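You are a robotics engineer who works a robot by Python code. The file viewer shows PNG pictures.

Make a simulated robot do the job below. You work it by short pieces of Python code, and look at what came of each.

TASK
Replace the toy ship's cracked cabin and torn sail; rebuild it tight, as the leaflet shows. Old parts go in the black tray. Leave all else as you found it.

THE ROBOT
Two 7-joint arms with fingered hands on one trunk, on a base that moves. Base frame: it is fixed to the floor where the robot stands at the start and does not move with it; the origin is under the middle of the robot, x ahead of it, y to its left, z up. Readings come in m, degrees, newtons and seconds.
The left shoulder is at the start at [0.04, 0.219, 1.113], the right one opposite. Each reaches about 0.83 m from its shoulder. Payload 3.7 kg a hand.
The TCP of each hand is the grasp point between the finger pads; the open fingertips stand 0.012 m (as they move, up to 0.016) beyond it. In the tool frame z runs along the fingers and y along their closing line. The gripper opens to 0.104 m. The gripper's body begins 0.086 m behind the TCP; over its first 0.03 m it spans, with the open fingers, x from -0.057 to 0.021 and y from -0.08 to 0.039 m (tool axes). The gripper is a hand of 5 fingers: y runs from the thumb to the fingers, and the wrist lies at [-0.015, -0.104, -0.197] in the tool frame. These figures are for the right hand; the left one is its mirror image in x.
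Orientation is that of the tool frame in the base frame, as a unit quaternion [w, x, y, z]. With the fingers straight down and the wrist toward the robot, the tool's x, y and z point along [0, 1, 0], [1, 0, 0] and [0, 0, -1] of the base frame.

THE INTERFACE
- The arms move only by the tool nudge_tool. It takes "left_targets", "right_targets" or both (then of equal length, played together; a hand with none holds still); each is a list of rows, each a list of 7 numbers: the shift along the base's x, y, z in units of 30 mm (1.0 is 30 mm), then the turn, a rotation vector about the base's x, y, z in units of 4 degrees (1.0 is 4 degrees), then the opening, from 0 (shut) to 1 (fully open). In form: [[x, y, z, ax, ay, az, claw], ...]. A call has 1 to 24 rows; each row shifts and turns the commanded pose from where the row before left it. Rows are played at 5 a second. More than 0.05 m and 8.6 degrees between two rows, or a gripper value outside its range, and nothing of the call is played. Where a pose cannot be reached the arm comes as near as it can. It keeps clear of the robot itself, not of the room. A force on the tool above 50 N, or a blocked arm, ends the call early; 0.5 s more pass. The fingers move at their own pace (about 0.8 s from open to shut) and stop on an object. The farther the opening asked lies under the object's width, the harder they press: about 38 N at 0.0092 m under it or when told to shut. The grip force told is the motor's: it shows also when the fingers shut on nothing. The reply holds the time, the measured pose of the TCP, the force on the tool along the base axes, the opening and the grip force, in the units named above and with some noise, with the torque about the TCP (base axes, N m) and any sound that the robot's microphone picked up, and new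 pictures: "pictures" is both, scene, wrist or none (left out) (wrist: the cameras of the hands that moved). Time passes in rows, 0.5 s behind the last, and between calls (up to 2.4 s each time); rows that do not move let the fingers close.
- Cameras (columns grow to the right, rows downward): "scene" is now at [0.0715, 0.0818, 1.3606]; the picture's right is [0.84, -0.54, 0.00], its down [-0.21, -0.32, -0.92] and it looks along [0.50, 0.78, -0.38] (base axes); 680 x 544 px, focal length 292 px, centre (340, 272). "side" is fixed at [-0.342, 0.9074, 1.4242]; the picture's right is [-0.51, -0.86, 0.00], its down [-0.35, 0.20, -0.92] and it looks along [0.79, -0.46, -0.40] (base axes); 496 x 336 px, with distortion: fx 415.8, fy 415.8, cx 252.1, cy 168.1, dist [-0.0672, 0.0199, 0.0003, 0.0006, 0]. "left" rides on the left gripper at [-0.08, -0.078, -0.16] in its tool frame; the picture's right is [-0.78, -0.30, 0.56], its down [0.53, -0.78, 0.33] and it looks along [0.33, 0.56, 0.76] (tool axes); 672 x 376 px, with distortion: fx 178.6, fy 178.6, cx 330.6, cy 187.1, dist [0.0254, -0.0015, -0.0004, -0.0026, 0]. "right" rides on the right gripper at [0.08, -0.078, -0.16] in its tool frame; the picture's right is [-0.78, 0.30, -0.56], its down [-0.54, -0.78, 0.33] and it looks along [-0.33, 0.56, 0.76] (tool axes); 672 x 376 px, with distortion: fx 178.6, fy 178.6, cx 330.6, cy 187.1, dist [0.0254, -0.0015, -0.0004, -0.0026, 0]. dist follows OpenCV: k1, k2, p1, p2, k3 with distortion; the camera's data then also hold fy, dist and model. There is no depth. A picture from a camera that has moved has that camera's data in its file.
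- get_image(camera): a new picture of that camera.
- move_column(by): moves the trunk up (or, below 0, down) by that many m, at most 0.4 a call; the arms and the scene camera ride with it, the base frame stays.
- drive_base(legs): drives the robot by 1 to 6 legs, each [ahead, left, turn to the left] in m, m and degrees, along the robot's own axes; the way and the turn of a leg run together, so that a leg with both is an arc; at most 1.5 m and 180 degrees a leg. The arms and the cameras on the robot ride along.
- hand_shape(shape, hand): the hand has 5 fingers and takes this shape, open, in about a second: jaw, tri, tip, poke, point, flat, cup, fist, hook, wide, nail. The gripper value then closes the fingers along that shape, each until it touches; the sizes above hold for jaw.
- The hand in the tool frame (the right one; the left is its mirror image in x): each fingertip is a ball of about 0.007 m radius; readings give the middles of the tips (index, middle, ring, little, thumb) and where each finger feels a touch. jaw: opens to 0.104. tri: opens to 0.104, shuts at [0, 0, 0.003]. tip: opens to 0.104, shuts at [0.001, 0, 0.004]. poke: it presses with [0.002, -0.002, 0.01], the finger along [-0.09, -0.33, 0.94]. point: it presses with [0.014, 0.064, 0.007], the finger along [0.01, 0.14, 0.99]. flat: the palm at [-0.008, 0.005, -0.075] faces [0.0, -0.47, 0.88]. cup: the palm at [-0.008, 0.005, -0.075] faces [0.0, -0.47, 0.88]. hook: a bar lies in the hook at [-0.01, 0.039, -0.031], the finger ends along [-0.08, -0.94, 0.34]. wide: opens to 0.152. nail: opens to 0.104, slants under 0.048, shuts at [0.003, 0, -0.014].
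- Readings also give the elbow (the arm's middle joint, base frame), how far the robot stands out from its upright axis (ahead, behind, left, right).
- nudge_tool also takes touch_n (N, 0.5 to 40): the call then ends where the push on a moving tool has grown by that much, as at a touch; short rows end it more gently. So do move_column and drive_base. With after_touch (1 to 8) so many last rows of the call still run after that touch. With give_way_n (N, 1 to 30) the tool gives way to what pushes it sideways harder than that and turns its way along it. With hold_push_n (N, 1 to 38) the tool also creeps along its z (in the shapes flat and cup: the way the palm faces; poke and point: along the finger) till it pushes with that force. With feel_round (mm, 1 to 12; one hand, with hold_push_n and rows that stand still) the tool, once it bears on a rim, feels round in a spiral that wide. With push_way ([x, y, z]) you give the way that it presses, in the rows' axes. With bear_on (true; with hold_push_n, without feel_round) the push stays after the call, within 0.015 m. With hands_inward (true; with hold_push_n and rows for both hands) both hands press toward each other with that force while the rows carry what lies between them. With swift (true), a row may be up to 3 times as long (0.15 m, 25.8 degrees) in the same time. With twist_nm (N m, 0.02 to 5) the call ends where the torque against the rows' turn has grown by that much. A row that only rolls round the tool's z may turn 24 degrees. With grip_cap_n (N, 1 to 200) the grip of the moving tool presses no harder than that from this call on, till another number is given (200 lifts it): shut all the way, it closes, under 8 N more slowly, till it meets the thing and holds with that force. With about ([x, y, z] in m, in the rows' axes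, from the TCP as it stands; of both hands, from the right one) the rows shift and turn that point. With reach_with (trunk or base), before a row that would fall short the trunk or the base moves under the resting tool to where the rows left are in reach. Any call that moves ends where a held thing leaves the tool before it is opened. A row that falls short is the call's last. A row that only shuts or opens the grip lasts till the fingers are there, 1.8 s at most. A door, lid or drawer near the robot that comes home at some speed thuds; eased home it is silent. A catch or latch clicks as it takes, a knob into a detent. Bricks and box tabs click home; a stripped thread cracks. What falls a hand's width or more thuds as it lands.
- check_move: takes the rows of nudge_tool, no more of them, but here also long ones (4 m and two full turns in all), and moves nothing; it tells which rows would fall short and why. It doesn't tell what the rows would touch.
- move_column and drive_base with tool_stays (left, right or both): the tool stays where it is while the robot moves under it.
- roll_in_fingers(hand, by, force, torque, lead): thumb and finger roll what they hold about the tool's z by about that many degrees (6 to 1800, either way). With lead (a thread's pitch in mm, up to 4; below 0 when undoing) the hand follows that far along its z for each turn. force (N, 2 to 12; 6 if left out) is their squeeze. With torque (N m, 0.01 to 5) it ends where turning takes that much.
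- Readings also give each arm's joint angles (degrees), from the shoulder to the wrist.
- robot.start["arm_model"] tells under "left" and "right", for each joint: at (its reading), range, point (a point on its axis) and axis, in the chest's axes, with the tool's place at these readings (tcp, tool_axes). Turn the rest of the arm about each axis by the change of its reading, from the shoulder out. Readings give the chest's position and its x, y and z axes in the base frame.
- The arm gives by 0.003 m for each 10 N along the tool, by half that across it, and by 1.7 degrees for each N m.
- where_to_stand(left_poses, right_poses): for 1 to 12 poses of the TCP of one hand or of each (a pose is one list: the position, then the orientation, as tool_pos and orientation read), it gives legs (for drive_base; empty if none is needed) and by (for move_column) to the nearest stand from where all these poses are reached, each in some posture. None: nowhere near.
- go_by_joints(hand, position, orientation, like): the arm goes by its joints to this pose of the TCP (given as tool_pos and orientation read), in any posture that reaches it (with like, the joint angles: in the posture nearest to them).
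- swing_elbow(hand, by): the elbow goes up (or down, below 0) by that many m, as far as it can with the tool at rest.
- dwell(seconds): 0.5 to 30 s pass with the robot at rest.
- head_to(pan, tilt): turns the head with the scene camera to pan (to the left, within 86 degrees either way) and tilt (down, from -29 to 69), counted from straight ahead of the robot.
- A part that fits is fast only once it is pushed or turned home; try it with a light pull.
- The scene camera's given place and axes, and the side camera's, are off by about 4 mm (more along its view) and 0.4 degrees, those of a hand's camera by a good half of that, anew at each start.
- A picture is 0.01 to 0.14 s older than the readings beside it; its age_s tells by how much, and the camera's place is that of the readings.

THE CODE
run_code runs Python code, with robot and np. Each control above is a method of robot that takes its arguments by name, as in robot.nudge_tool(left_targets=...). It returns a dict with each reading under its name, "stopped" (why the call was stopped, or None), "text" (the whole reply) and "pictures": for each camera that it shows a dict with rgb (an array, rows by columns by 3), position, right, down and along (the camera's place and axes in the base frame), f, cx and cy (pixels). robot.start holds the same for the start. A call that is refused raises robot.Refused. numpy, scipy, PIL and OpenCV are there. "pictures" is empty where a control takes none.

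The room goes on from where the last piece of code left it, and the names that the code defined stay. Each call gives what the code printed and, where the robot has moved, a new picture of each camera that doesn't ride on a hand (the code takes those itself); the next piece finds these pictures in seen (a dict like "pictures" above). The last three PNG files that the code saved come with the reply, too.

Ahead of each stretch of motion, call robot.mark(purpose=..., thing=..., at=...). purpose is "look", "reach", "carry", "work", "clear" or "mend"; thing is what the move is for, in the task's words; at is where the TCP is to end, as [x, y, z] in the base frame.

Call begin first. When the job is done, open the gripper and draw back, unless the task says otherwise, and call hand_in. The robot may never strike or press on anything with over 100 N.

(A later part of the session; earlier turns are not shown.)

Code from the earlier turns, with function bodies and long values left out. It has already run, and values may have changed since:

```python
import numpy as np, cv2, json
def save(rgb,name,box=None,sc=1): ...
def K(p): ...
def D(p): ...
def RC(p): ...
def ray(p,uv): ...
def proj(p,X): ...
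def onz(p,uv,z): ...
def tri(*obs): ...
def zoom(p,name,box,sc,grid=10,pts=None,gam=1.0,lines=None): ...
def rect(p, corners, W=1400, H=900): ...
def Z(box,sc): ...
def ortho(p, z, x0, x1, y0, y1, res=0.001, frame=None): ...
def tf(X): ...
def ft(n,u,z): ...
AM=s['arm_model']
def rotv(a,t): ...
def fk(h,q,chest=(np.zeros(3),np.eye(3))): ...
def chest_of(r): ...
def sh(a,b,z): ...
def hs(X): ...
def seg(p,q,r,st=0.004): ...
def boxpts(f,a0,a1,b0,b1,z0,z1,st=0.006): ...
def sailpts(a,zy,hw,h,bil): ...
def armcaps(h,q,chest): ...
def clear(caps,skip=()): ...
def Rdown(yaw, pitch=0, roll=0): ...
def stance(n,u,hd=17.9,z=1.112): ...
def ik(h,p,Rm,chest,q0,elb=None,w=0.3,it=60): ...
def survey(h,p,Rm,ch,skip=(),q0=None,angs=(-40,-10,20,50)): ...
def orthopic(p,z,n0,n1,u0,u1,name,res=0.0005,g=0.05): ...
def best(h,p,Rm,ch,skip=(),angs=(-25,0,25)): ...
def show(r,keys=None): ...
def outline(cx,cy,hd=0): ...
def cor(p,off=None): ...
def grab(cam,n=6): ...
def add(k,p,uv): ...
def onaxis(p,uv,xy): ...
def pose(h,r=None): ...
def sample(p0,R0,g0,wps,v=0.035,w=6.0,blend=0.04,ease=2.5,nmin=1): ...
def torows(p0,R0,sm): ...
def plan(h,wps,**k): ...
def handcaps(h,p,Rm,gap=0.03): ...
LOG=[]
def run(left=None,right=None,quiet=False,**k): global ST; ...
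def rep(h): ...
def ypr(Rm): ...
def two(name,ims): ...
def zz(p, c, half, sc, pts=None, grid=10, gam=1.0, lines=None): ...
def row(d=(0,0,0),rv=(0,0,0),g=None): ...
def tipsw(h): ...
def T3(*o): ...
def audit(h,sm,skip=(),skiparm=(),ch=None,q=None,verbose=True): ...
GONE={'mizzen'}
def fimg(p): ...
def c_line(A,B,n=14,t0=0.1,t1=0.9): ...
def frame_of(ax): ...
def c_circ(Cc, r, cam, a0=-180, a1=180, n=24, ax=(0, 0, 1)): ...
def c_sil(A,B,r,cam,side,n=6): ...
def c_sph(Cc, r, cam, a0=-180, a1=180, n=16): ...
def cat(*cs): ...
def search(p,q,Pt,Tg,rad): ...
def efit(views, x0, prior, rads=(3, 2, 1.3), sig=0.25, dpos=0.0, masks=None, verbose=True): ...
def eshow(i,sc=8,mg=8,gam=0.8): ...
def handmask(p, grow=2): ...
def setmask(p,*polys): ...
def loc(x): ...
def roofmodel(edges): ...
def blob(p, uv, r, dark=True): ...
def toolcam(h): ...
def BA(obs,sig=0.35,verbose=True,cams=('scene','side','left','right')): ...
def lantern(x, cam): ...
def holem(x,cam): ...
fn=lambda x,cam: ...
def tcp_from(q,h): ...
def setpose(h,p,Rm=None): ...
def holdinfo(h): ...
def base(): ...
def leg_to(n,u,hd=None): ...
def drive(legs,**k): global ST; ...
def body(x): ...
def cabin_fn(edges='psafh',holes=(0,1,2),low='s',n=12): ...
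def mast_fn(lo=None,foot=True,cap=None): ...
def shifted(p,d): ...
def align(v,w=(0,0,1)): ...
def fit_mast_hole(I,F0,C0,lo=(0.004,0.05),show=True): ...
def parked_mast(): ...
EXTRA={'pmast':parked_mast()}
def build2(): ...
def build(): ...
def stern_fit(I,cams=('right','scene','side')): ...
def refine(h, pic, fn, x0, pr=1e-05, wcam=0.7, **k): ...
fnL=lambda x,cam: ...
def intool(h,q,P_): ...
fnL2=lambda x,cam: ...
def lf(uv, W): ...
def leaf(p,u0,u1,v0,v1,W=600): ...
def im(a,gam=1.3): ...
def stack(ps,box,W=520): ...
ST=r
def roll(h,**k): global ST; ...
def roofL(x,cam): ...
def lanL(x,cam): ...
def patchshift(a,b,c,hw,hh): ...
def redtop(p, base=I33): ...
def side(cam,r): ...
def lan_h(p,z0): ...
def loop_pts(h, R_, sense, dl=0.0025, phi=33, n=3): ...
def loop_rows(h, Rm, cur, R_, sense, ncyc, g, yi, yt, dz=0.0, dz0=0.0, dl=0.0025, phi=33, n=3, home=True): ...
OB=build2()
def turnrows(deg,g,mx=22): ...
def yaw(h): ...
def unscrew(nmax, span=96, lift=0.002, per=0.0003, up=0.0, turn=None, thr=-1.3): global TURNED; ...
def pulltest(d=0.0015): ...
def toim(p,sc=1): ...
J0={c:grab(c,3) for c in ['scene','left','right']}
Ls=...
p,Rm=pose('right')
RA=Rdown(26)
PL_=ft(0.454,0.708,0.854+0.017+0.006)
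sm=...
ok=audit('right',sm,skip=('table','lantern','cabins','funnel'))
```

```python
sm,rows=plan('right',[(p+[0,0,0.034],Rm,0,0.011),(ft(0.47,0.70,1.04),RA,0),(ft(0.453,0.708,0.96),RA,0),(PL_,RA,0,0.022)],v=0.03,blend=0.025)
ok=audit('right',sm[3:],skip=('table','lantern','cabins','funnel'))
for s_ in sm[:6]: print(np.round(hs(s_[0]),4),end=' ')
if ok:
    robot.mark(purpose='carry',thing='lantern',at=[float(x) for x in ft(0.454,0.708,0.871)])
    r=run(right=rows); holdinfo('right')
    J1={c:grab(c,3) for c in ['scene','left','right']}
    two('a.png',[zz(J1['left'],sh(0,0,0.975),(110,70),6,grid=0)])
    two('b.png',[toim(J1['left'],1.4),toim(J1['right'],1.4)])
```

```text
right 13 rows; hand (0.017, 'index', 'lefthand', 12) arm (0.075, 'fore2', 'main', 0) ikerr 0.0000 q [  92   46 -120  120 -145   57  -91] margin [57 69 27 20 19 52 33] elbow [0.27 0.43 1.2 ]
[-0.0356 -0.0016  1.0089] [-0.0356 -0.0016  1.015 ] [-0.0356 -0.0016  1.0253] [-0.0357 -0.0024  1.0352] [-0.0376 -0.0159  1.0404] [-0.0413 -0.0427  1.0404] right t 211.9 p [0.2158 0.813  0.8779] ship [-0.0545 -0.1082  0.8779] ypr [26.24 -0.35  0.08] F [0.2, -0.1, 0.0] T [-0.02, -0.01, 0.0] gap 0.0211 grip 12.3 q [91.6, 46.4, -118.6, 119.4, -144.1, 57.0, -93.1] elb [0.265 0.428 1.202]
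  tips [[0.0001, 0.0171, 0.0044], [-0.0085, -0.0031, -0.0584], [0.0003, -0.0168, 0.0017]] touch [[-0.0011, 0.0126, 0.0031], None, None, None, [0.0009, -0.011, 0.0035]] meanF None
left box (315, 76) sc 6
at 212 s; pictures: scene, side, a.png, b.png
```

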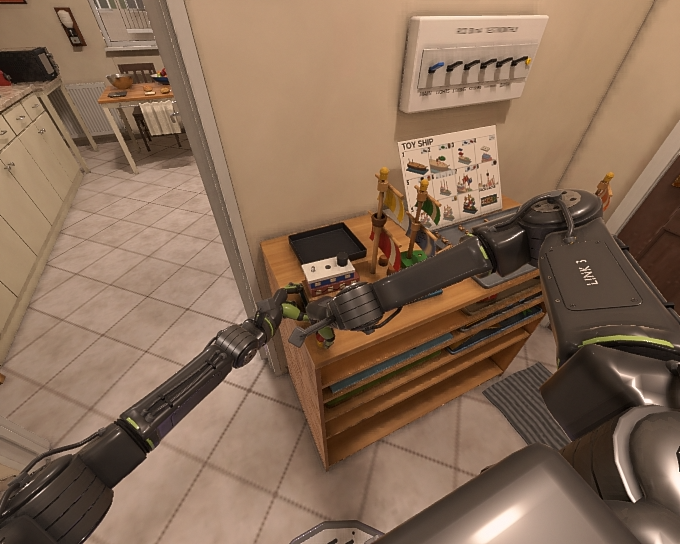

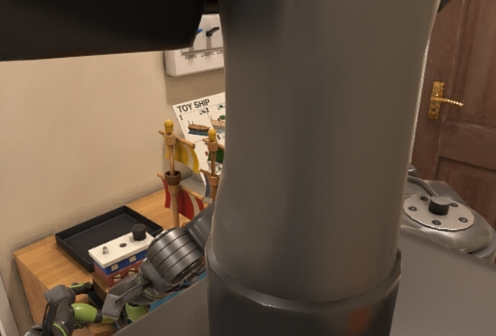

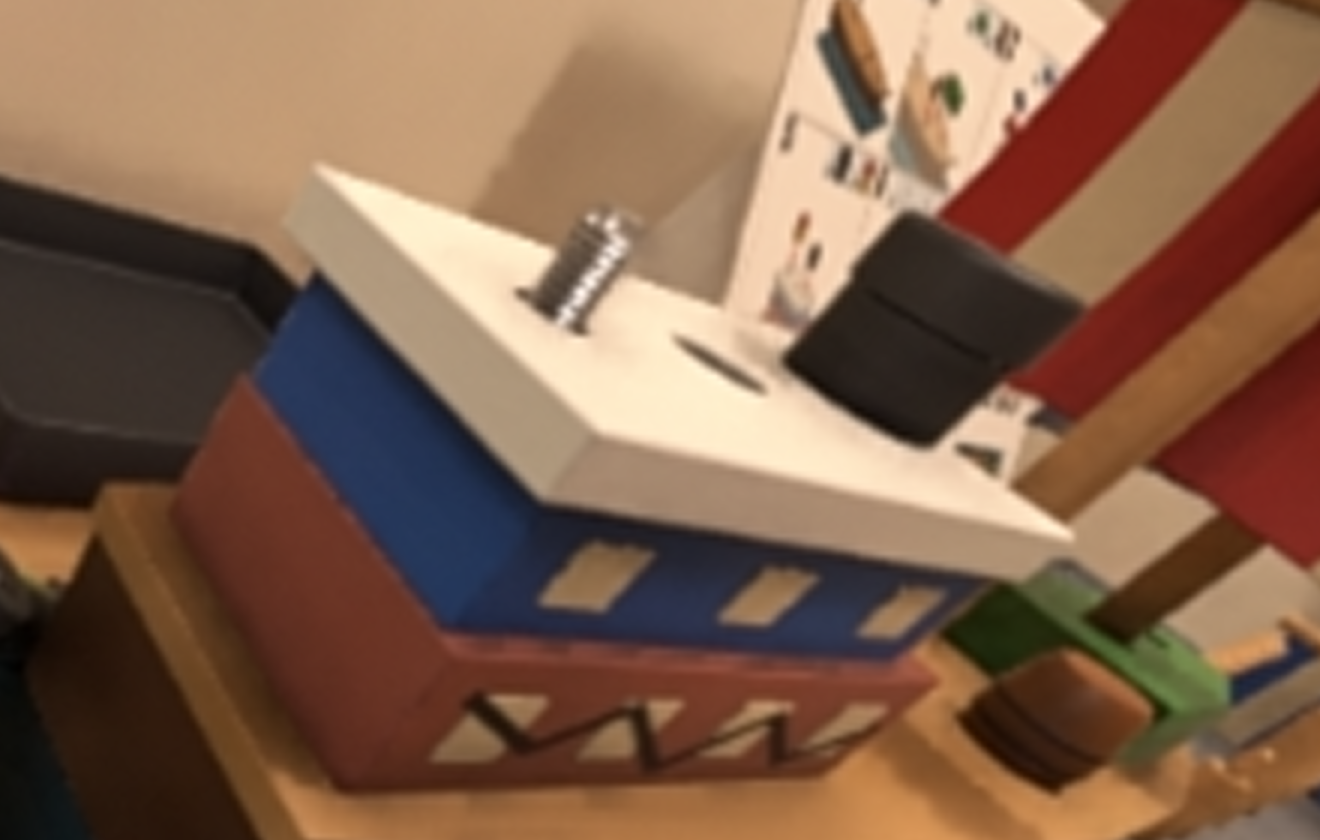

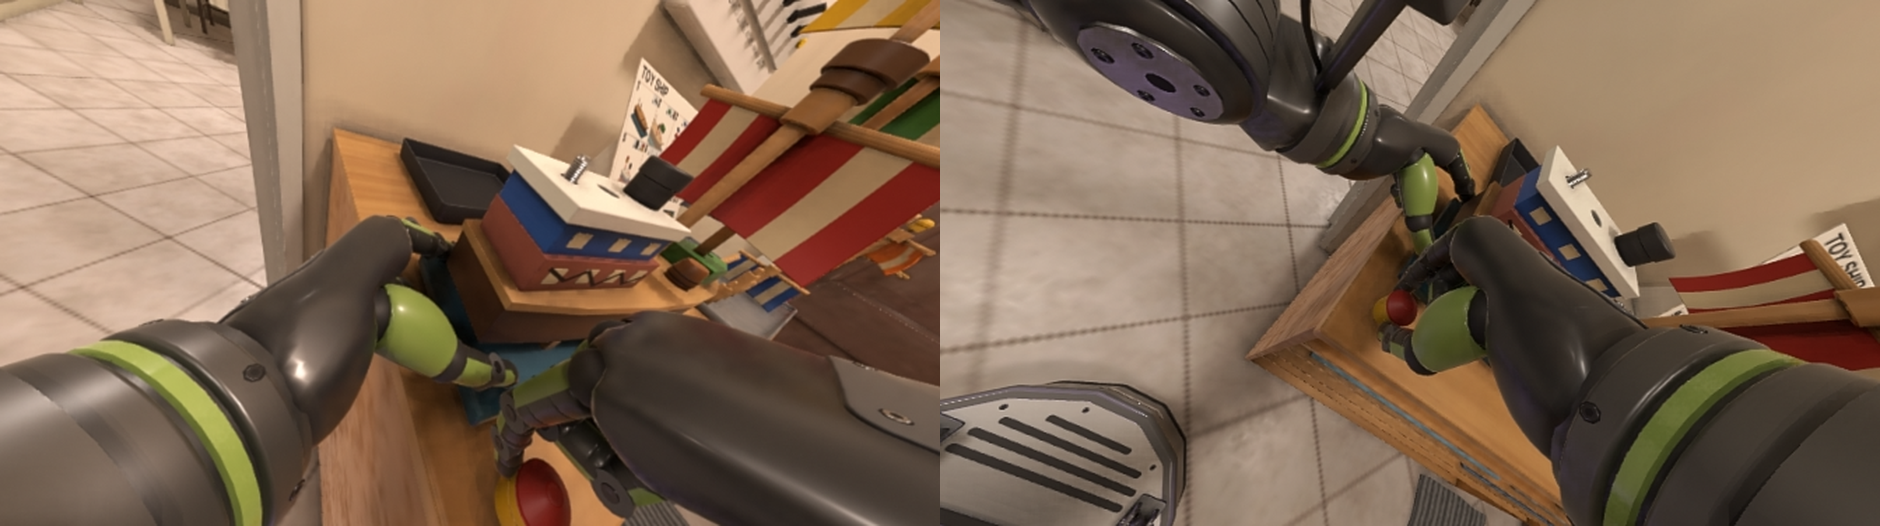

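```python
two('a.png',[zz(J1['left'],sh(0,0,0.995),(60,45),8,grid=10),zz(J1['right'],sh(0,0,0.99),(55,55),7,grid=10)])
```

```text
left box (383, 80) sc 8
right box (420, 98) sc 7
at 212 s; pictures: a.png
```

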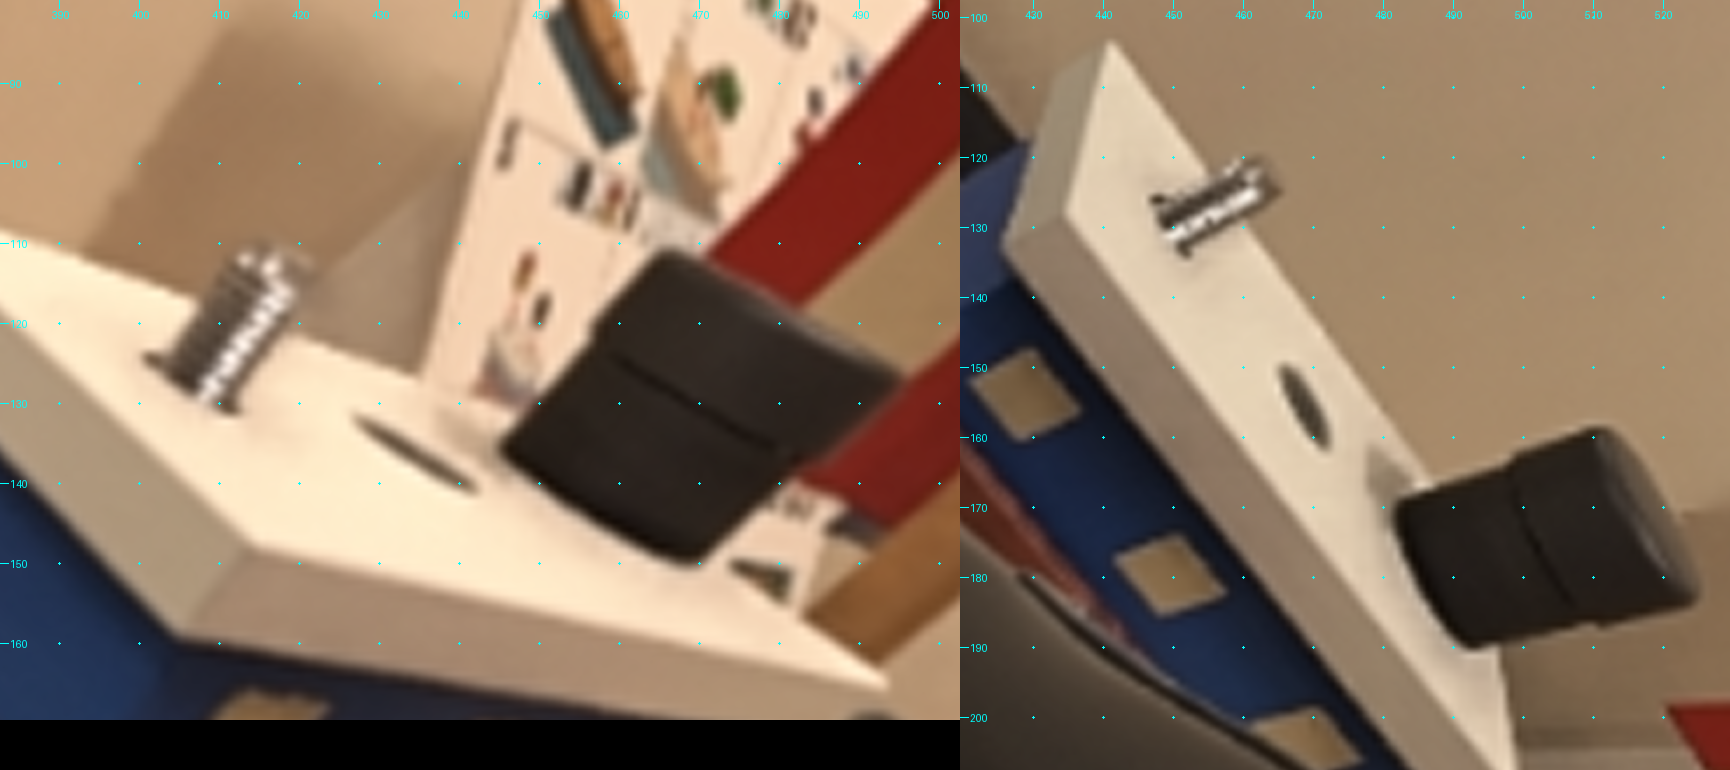

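```python
def stern2(x,cam,which):
    # a,b,z,yaw | stud a,b,r,h | funnel a,b,r1,r2,h1,h2 | roof L,W,t | blue L,W,h | red aft,W,h
    T=loc([x[0],x[1],x[2],x[3]]); L_,W_,t=x[14:17]; bl,bw,bh=x[17:20]; ra,rw,rh=x[20:23]
    S0=T(x[4],x[5],0); F0=T(x[8],x[9],0); e=np.array([0,0,1.])
    cs=[c_line(T(-L_,-W_,0),T(-L_,W_,0),8),c_line(T(-L_,-W_,-t),T(-L_,W_,-t),8),c_line(T(-L_,-W_,-t),T(L_,-W_,-t),14),c_line(T(-L_,-W_,0),T(L_,-W_,0),12),
        c_line(T(-L_,W_,0),T(-0.03 if which=='l' else -0.04,W_,0),5),c_line(T(-L_,W_,0),T(-L_,W_,-t),3,.3,.7),c_line(T(-L_,-W_,0),T(-L_,-W_,-t),3,.3,.7)]
    for s_ in(1,-1):
        cs+=[c_sil(S0+e*0.002,S0+e*(x[7]-0.002),x[6],cam,s_,6),c_sil(F0+e*0.003,F0+e*(x[12]-0.002),x[10],cam,s_,5),c_sil(F0+e*(x[12]+0.002),F0+e*(x[13]-0.002),x[11],cam,s_,5)]
    cs+=[c_circ(F0,x[10]-0.0003,cam,-70,70,10),c_circ(F0+e*x[13],x[11]-0.0005,cam,110,250,10),c_circ(T(0,0,0),0.0067,cam,n=12),c_circ(S0+e*x[7],x[6]-0.0005,cam,130,230,4)]
    cs+=[c_line(T(-bl,bw,-t-0.006),T(-bl,bw,-t-bh),4,.1,.8),c_line(T(-bl,-bw,-t-bh),T(-bl,bw,-t-bh),8),c_line(T(-bl,-bw,-t-bh),T(bl if which=='l' else -0.02,-bw,-t-bh),10)]
    if which=='l':
        cs+=[c_line(T(-ra,rw,-t-bh),T(-ra,rw,-t-bh-rh),5),c_line(T(-ra,-rw,-t-bh-rh),T(-ra,rw,-t-bh-rh),8),c_line(T(-ra,-rw,-t-bh-rh),T(0.06,-rw,-t-bh-rh),10),c_line(T(L_,-W_,0),T(L_,-0.005,0),5),c_line(T(bl,-bw,-t-0.005),T(bl,-bw,-t-bh),4)]
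    return cat(*cs)
x0=[0,0,0.9848,0,-0.035,0,0.0035,0.013,0.035,0,0.012,0.013,0.014,0.026,0.055,0.0285,0.0085,0.05,0.025,0.02,0.05,0.029,0.025]
pri=[.002,.002,.002,0.5,.001,.001,.001,.003,.001,.001,.001,.001,.002,.003,.002,.001,.001,.002,.002,.002,.002,.002,.002]
x,sd=efit([(J1['left'],lambda x,c:stern2(x,c,'l')),(J1['right'],lambda x,c:stern2(x,c,'r'))],x0,pri,rads=(4,3,2,1.3),dpos=0.001)
print(np.round(x*1000,1)); print(np.round(sd*1000,2)); print(efit.y[len(x):]*1000); XS2=x.copy()
two('a.png',[eshow(0),eshow(1)])
```

```text
fit: ['left 154/175 med 0.17', 'right 132/143 med 0.14']
[ -1.2  -1.3 985.2  -0.6 -35.5  -0.    2.8   9.6  35.7   0.5  12.1  13.1  14.   23.7  55.3  29.7   7.9  49.   25.9  20.4  49.2  28.4  26.1]
[1.   1.05 0.7  1.55 0.32 0.23 0.05 0.11 0.33 0.19 0.1  0.1  2.   0.17 0.38 0.22 0.07 0.35 0.2  0.16 0.39 0.27 0.31]
[ 0.2125 -0.6233 -0.412   0.1844  0.4176  0.3253]
at 212 s; pictures: a.png
```

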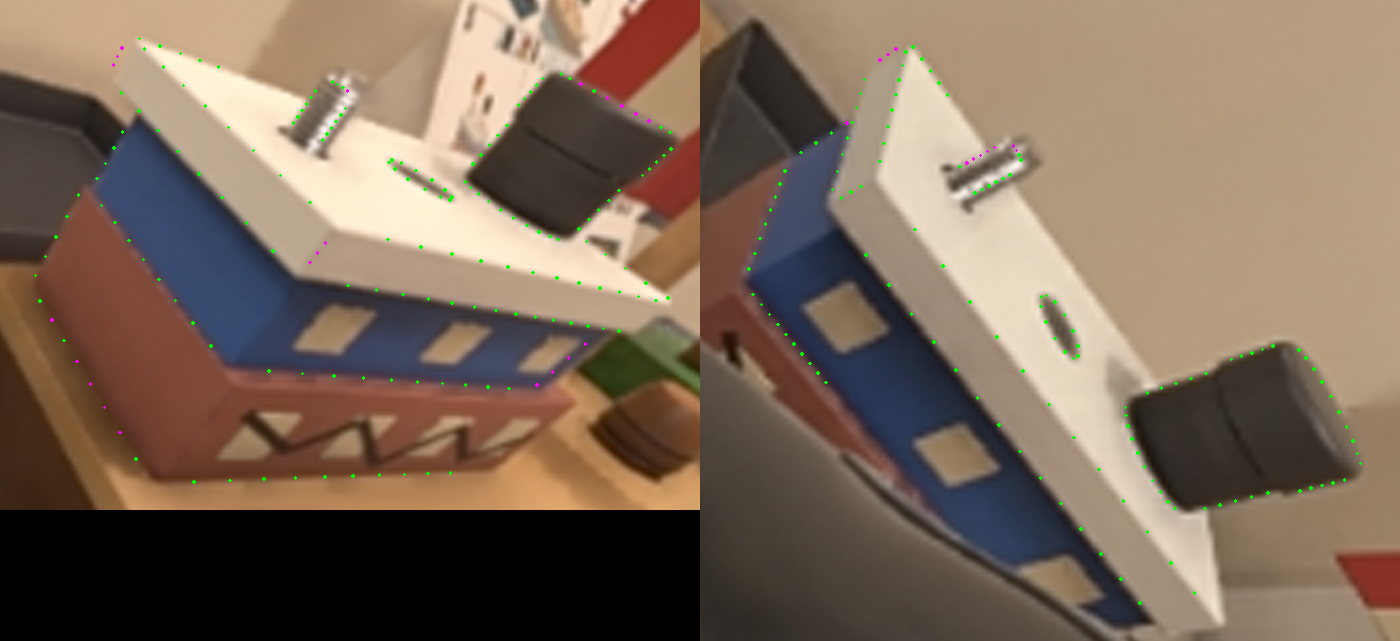

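```python
FUN=sh(0.0347,-0.0010,1.004)   # where the tips' middle should be
ch=chest_of(ST); q=np.array(ST['right_joint angles'])
print(np.array(AM['right']['range']).tolist())
for roll in (0,8):
  q=np.array([105.7, 46.0, -111.7, 98.7, -105.4, 48.1, -137.4])
  for yw in range(40,-131,-15):
    Rm=Rdown(yw,0,roll); P_=FUN-Rm@np.array([0,0,0.0035])
    q,er=ik('right',P_,Rm,ch,q,it=60)
    print(roll,yw,np.round(q).astype(int),round(er,4),clear(handcaps('right',P_,Rm,0.034),('funnel','cabins','dowels','lantern')),clear(armcaps('right',q,ch)),np.round(tf(fk('right',q,ch)[2][3]),2))
print([ (round(ypr(pose('right',r_)[1])[0]),np.round(r_['right_joint angles']).astype(int).tolist()) for r_ in LOG[-8:]])
```

```text
[[-66.0, 170.0], [-23.0, 147.0], [-147.0, 147.0], [2.0, 144.0], [-164.0, 164.0], [-115.0, 115.0], [-172.0, 172.0]]
0 40 [ 106   55 -112   97  -96   45 -157] 0.0 (-0.0, 'wrist', 'main') (0.014, 'fore2', 'main') [0.23 0.39 1.25]
0 25 [ 108   53 -114  101 -109   51 -131] 0.0 (0.016, 'body', 'main') (0.036, 'fore2', 'main') [0.23 0.4  1.26]
0 10 [ 108   50 -115  102 -116   60 -111] 0.0 (0.011, 'knuck', 'main') (0.055, 'fore2', 'main') [0.24 0.41 1.26]
0 -5 [ 108   46 -115  102 -118   70  -94] 0.0 (0.005, 'knuck', 'main') (0.069, 'fore2', 'main') [0.26 0.43 1.27]
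0 -20 [ 108   41 -114   99 -116   79  -81] 0.0 (0.006, 'knuck', 'main') (0.077, 'fore2', 'main') [0.28 0.45 1.27]
0 -35 [ 107   36 -114   94 -113   88  -69] 0.0 (0.014, 'knuck', 'main') (0.081, 'fore2', 'main') [0.29 0.47 1.27]
0 -50 [ 105   31 -113   87 -108   95  -59] 0.0 (0.023, 'knuck', 'main') (0.081, 'fore2', 'main') [0.31 0.49 1.27]
0 -65 [ 103   27 -112   79 -103  102  -49] 0.0 (0.028, 'knuck', 'main') (0.075, 'fore', 'main') [0.32 0.51 1.26]
0 -80 [ 101   23 -111   70  -98  108  -41] 0.0 (0.027, 'knuck', 'main') (0.069, 'fore', 'main') [0.33 0.53 1.26]
0 -95 [  99   19 -109   60  -93  113  -33] 0.0 (0.025, 'knuck', 'main') (0.064, 'fore', 'main') [0.34 0.55 1.25]
0 -110 [ 101   14 -118   48  -81  113  -25] 0.0 (0.026, 'knuck', 'main') (0.071, 'fore', 'main') [0.35 0.58 1.25]
0 -125 [ 101    8 -132   35  -62  113  -21] 0.0 (0.03, 'knuck', 'main') (0.077, 'fore2', 'main') [0.35 0.61 1.25]
8 40 [ 108   53 -114  101 -107   48 -149] 0.0 (0.022, 'wrist', 'main') (0.036, 'fore2', 'main') [0.23 0.4  1.26]
8 25 [ 109   50 -115  102 -115   57 -128] 0.0 (0.031, 'body', 'main') (0.056, 'fore2', 'main') [0.24 0.41 1.26]
8 10 [ 108   46 -115  102 -118   67 -111] 0.0 (0.024, 'knuck', 'main') (0.069, 'fore2', 'main') [0.26 0.43 1.27]
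8 -5 [ 108   41 -115   99 -117   77  -97] 0.0 (0.018, 'knuck', 'main') (0.078, 'fore2', 'main') [0.28 0.45 1.27]
8 -20 [ 107   36 -114   94 -114   85  -86] 0.0 (0.017, 'knuck', 'main') (0.081, 'fore2', 'main') [0.29 0.47 1.27]
8 -35 [ 106   31 -113   87 -110   93  -75] 0.0 (0.019, 'knuck', 'main') (0.082, 'fore2', 'main') [0.31 0.49 1.27]
8 -50 [ 104   27 -112   79 -105  100  -66] 0.0 (0.025, 'knuck', 'main') (0.076, 'fore', 'main') [0.32 0.51 1.27]
8 -65 [ 102   23 -111   70 -100  106  -58] 0.0 (0.029, 'knuck', 'main') (0.07, 'fore', 'main') [0.33 0.54 1.26]
8 -80 [ 100   19 -110   59  -95  111  -50] 0.0 (0.028, 'knuck', 'main') (0.065, 'fore', 'main') [0.34 0.56 1.25]
8 -95 [ 100   14 -116   48  -85  113  -43] 0.0 (0.023, 'knuck', 'main') (0.069, 'fore', 'main') [0.35 0.58 1.25]
8 -110 [ 101    8 -131   35  -67  113  -39] 0.0 (0.02, 'knuck', 'main') (0.076, 'fore2', 'main') [0.35 0.61 1.25]
8 -125 [ 101    5 -145   28  -47  113  -31] 0.0061 (0.02, 'knuck', 'main') (0.068, 'fore2', 'main') [0.35 0.62 1.25]
[(36, [105, 46, -111, 99, -106, 49, -137]), (36, [105, 46, -112, 99, -106, 48, -137]), (36, [105, 46, -111, 99, -106, 49, -137]), (36, [106, 46, -112, 99, -106, 48, -137]), (36, [106, 46, -112, 99, -106, 48, -137]), (36, [106, 46, -112, 99, -106, 48, -137]), (36, [106, 46, -112, 99, -105, 48, -137]), (26, [92, 46, -119, 119, -144, 57, -93])]
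at 212 s; pictures: none, as the robot has not moved
```

```python
r=run(right=[row((0,0,-0.003),g=0),row((0,0,-0.002),g=0)]+[row((0,0,-0.0012),g=0)]*5,touch_n=1.5); holdinfo('right')
print(tf(pose('right')[0]))
```

```text
right t 213.8 p [0.2153 0.8139 0.8669] ship [-0.0555 -0.1085  0.8669] ypr [26.24 -0.35  0.08] F [0.2, 0.4, -0.1] T [-0.02, 0.02, 0.05] gap 0.0211 grip 12.2 q [90.0, 45.9, -118.8, 118.5, -145.8, 56.6, -92.2] elb [0.267 0.433 1.194]
  tips [[0.0001, 0.0171, 0.0044], [-0.0085, -0.0031, -0.0584], [0.0003, -0.0168, 0.0017]] touch [[-0.0006, 0.0129, 0.0033], None, None, None, [-0.0002, -0.0114, 0.0032]] meanF None
[0.455  0.7083 0.8669]
at 214 s; pictures: scene, side
```

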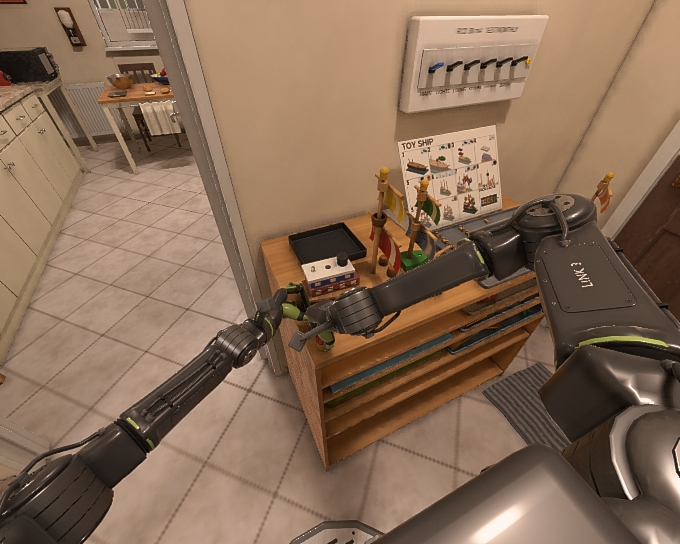

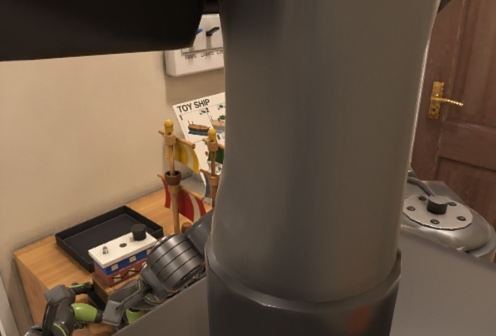

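```python
r=run(right=[row((0,0,-0.0012),g=0)]*4,touch_n=1.5); holdinfo('right')
J2={c:grab(c,2) for c in ['left','right']}
two('a.png',[zz(J2['left'],pose('right')[0],(60,50),6,grid=0),zz(J2['right'],pose('right')[0],(60,50),6,grid=0),zz(J1['right'],pose('right',LOG[-3])[0],(60,50),6,grid=0)])
```

```text
right t 214.9 p [0.2158 0.8136 0.8676] ship [-0.0551 -0.1081  0.8676] ypr [26.24 -0.35  0.08] F [-0.2, -0.4, -0.2] T [0.02, -0.02, -0.01] gap 0.0207 grip 12.0 q [89.9, 45.9, -118.7, 118.3, -145.9, 56.5, -92.3] elb [0.269 0.43  1.192]
  STOPPED: stopped in row 3 (right hand): the force on the tool changed by as much as was asked; the commanded pose now lies on the row's line, as far along as the tool got
  extra {'stopped in row 3 (right hand)': "the force on the tool changed by as much as was asked; the commanded pose now lies on the row's line, as far along as the tool got"}
  tips [[0.0011, 0.017, 0.0038], [-0.0085, -0.0031, -0.0584], [0.0003, -0.0177, 0.0028]] touch [[-0.0004, 0.0127, 0.0029], None, None, None, [0.0014, -0.0115, 0.0031]] meanF None
left box (312, 309) sc 6
right box (265, 171) sc 6
right box (266, 170) sc 6
at 215 s; pictures: scene, side
```

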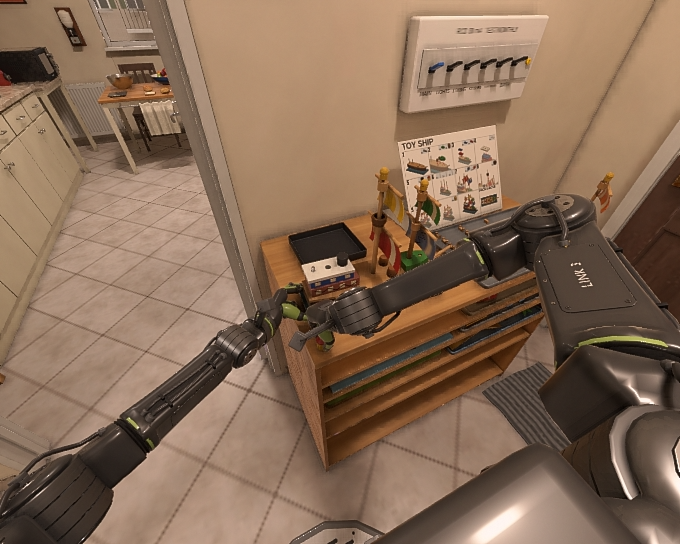

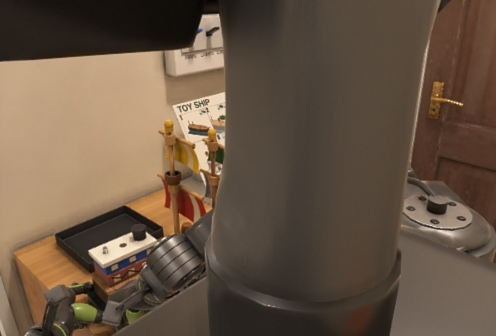

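```python
PARK={}
p,Rm=pose('right'); PARK['lantern']=(np.array([0.2156,0.8137,0.8668]),RA)
print(tf(PARK['lantern'][0]))
def RF(yw): return Rdown(yw,0,8)
def tcpF(c,Rm): return c-Rm@np.array([0,0,0.0035])
Rg=RF(-75); PG=tcpF(FUN,Rg); GO=0.36
sm,rows=plan('right',[(p+[0,0,0.04],RA,0.33,0.02),(ft(0.46,0.69,1.00),Rdown(0,0,3),0.33),(PG+ft(-0.03,0.02,0.05),RF(-55),GO),(PG+[0,0,0.03],Rg,GO),(PG+[0,0,0.016],Rg,GO,0.012)],v=0.035,w=8,blend=0.03)
rows=[row(g=0.33),row(g=0.33)]+rows
ok=audit('right',sm[1:],skip=('table','lantern','funnel')); print(max(np.linalg.norm(r_[3:6]) for r_ in rows)*4)
if ok:
    robot.mark(purpose='reach',thing='funnel',at=[float(x) for x in PG])
    r=run(right=rows,swift=True)
    J3={c:grab(c,3) for c in ['left','right']}
    two('a.png',[toim(J3['left'],1.4),toim(J3['right'],1.4)])
    two('b.png',[zz(J3['left'],FUN,(70,60),6,grid=0,pts=[FUN]+list(tipsw('right')[[0,4]])),zz(J3['right'],FUN,(60,60),6,grid=0,pts=[FUN]+list(tipsw('right')[[0,4]]))])
```

```text
[0.4553 0.708  0.8668]
right 18 rows; hand (0.015, 'index', 'lefthand', 0) arm (0.07, 'fore', 'main', 17) ikerr 0.0000 q [ 101   21 -108   63  -98  112  -54] margin [63 44 29 20 20  2 78] elbow [0.34 0.55 1.25]
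7.6332544543478775
right t 220.1 p [0.3411 0.7521 1.0221] ship [ 0.0348 -0.0013  1.0221] ypr [-74.9    0.2    8.12] F [-0.2, -0.6, 0.7] T [0.03, 0.03, 0.04] gap 0.0372 grip 0.0 q [104.5, 19.7, -116.1, 63.5, -91.9, 107.7, -53.4] elb [0.332 0.552 1.274]
left box (405, 64) sc 6
right box (255, 163) sc 6
at 220 s; pictures: scene, side, a.png, b.png
```

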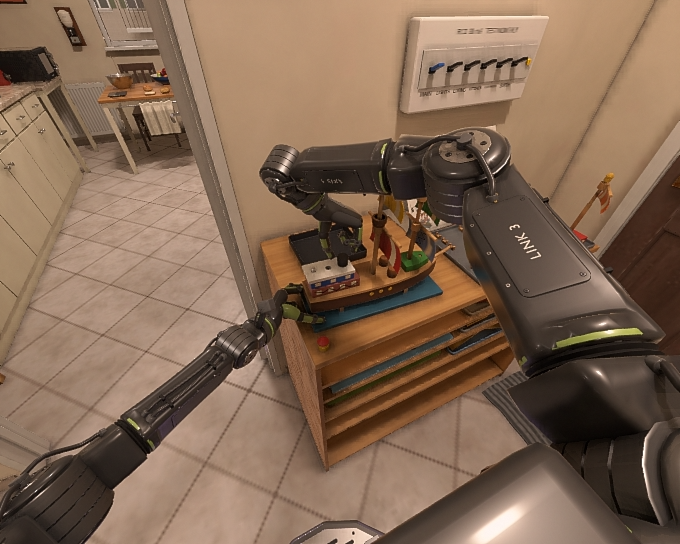

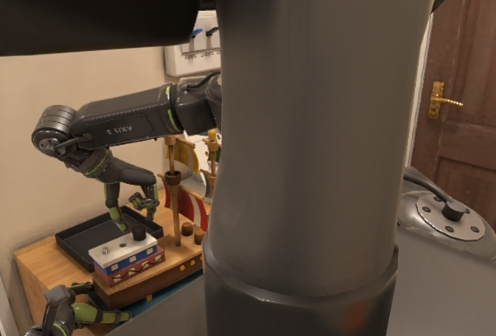

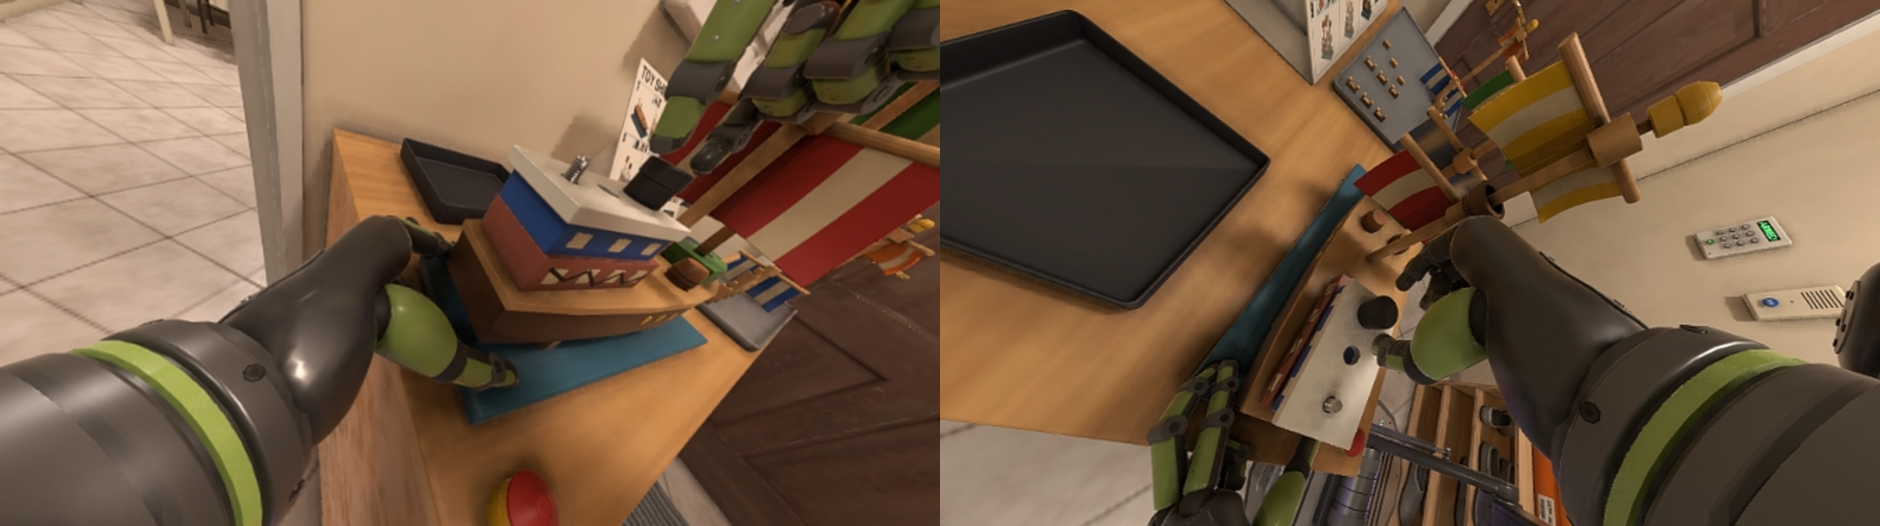

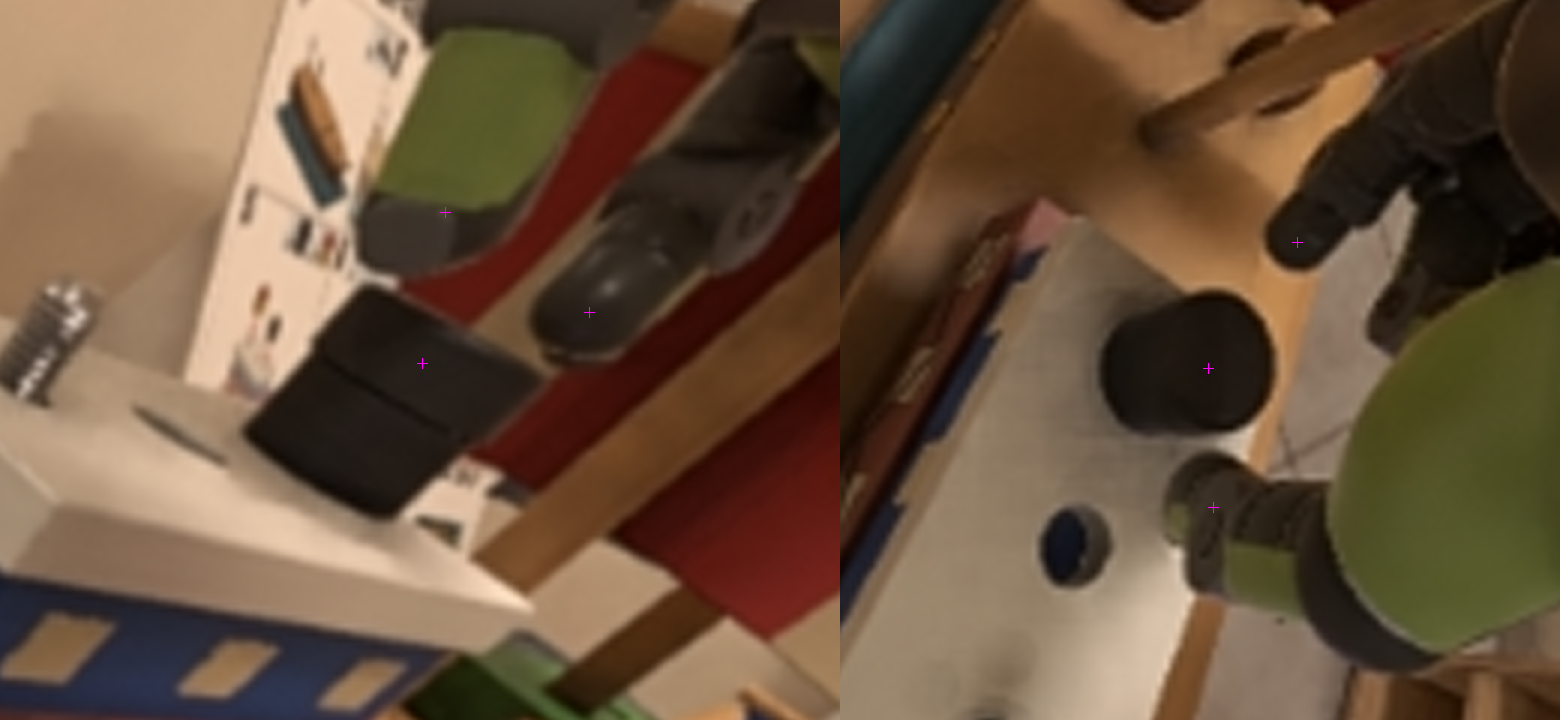

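```python
r=run(right=[row((0,0,-0.006),g=GO),row((0,0,-0.006),g=GO),row((0,0,-0.004),g=GO),row(g=0),row(g=0)],grip_cap_n=12); holdinfo('right')
def tq(n=6,h='right'):
    T_=[];F_=[]
    for i in range(n):
        r_=robot.get_image(camera='side')
        if h+'_ft_torque' not in r_: return r_.keys()
        T_.append(r_[h+'_ft_torque']); F_.append(r_[h+'_wrist_force'])
    return np.round(np.mean(T_,0),3),np.round(np.mean(F_,0),2)
print(robot.get_image(camera='side').keys())
robot.mark(purpose='work',thing='funnel',at=[float(x) for x in PG])
AB=lambda: [float(x) for x in pose('right')[1]@np.array([0,0,0.0035])]
r=run(right=[row(rv=(0,0,3),g=0)]*8,twist_nm=0.09,about=AB()); holdinfo('right')
```

```text
right t 222.6 p [0.341  0.7514 1.0063] ship [ 0.0355 -0.0016  1.0063] ypr [-74.9    0.2    8.12] F [-1.5, -2.3, 1.0] T [-0.05, 0.02, -0.04] gap 0.0198 grip 11.5 q [103.0, 19.8, -116.4, 63.7, -92.5, 106.4, -52.5] elb [0.336 0.554 1.267]
  tips [[0.0009, 0.0166, 0.004], [-0.008, -0.0042, -0.0539], [-0.0003, -0.02, 0.0034]] touch [[0.0007, 0.0129, 0.0048], None, None, None, [0.0013, -0.0138, 0.0028]] meanF [-1.21, -1.82, -0.12]
dict_keys(['stopped', 'text', 'taken', 'pictures'])
right t 224.7 p [0.3419 0.7514 1.0061] ship [ 0.0357 -0.0007  1.0061] ypr [-50.95   0.57   7.99] F [1.5, -0.1, 0.9] T [-0.02, -0.02, 0.01] gap 0.0173 grip 11.7 q [107.3, 25.4, -119.0, 79.3, -100.4, 96.3, -64.4] elb [0.318 0.525 1.284]
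  tips [[-0.0005, 0.0137, 0.0043], [-0.0076, -0.0034, -0.0599], [0.0005, -0.0146, 0.0019]] touch [[-0.0005, 0.0127, 0.0042], None, None, None, [0.0009, -0.0126, 0.002]] meanF None
at 225 s; pictures: scene, side
```

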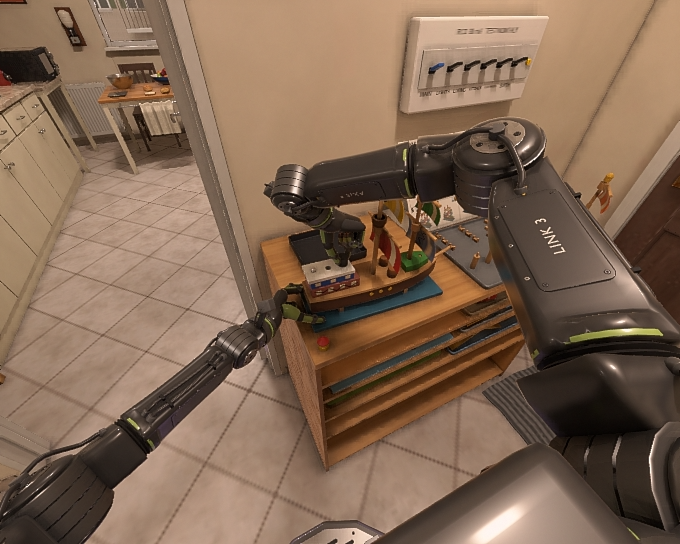

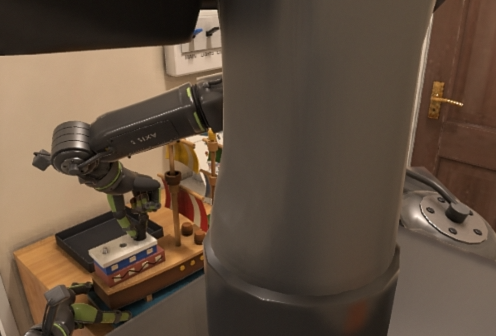

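```python
J4={c:grab(c,3) for c in ['left','right']}
two('b.png',[zz(J4['left'],FUN,(60,55),7,grid=0,pts=[FUN]+list(tipsw('right')[[0,4]])),zz(J4['right'],FUN,(55,55),7,grid=0,pts=[FUN]+list(tipsw('right')[[0,4]]))])
print(ST['right_fingertips'],ST['right_touch'])
```

```text
left box (415, 69) sc 7
right box (271, 166) sc 7
[[-0.0005, 0.0137, 0.0043], [-0.0076, -0.0034, -0.0599], [-0.026, -0.0039, -0.0641], [-0.0363, -0.0047, -0.0705], [0.0005, -0.0146, 0.0019]] [[-0.0005, 0.0127, 0.0042], None, None, None, [0.0009, -0.0126, 0.002]]
at 225 s; pictures: b.png
```

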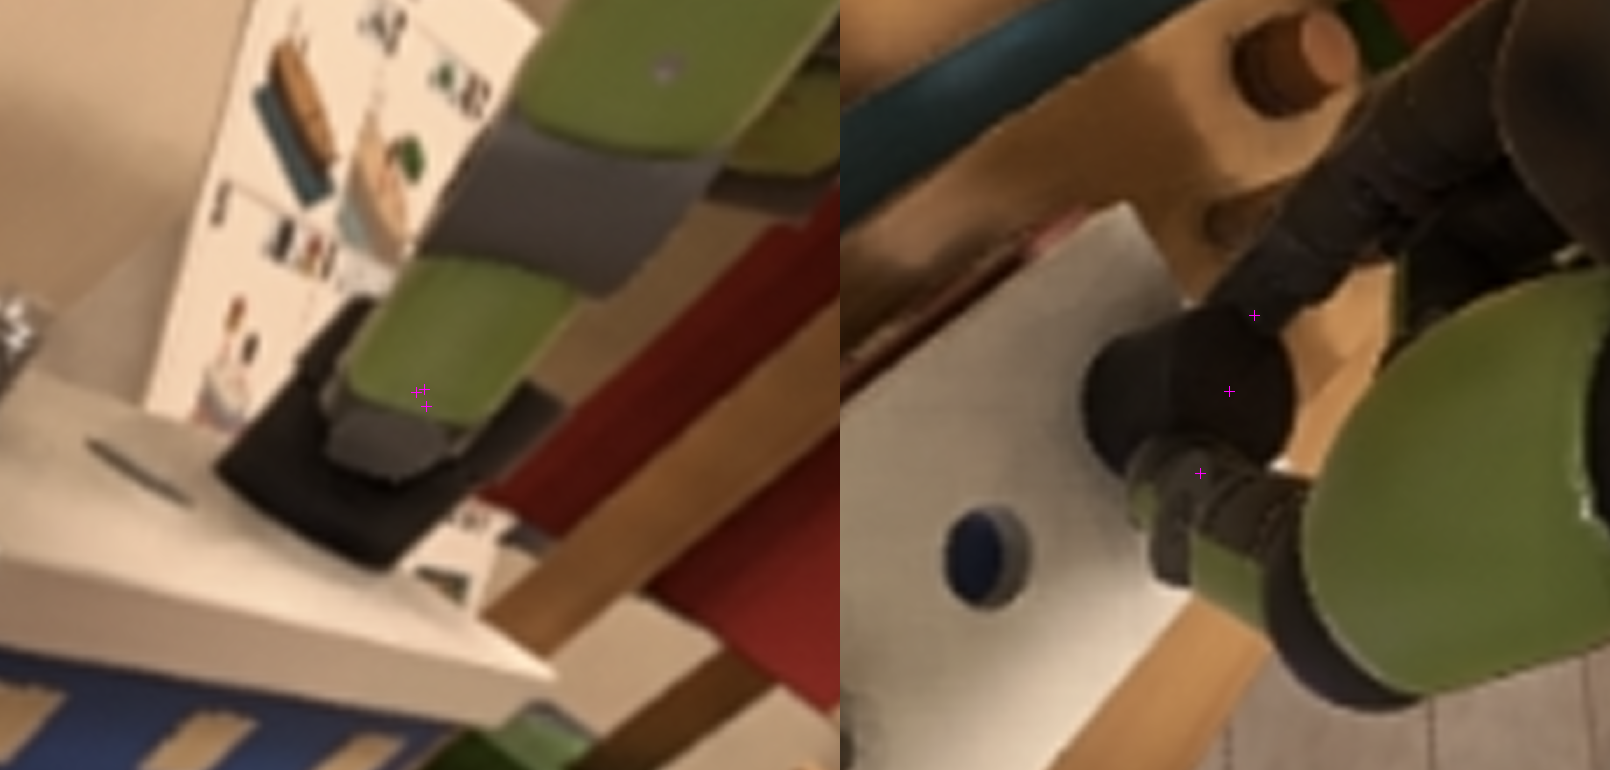

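```python
def turnrows2(deg,g,mx=22): return turnrows(deg,g,mx)
r=run(right=[row((0,0,0.0005),g=0)]+turnrows(86,0),swift=True,about=AB(),grip_cap_n=8); holdinfo('right')
J5={c:grab(c,2) for c in ['left','right']}
two('b.png',[zz(J5['left'],FUN,(60,55),7,grid=0,pts=[FUN]+list(tipsw('right')[[0,4]])),zz(J5['right'],FUN,(55,55),7,grid=0,pts=[FUN]+list(tipsw('right')[[0,4]]))])
```

```text
right t 226.7 p [0.3407 0.7522 1.007 ] ship [ 0.0346 -0.0017  1.007 ] ypr [34.96  0.6   8.35] F [0.8, 0.5, 0.3] T [-0.01, -0.01, -0.02] gap 0.0162 grip 3.5 q [113.2, 51.2, -121.6, 101.9, -109.8, 47.2, -139.2] elb [0.232 0.411 1.278]
  tips [[-0.0005, 0.0137, 0.0043], [-0.0076, -0.0034, -0.0599], [0.0005, -0.0146, 0.0019]] touch [[0.0012, 0.0132, 0.0043], None, None, None, [0.0012, -0.0133, 0.0023]] meanF None
left box (415, 69) sc 7
right box (269, 166) sc 7
at 227 s; pictures: scene, side, b.png
```

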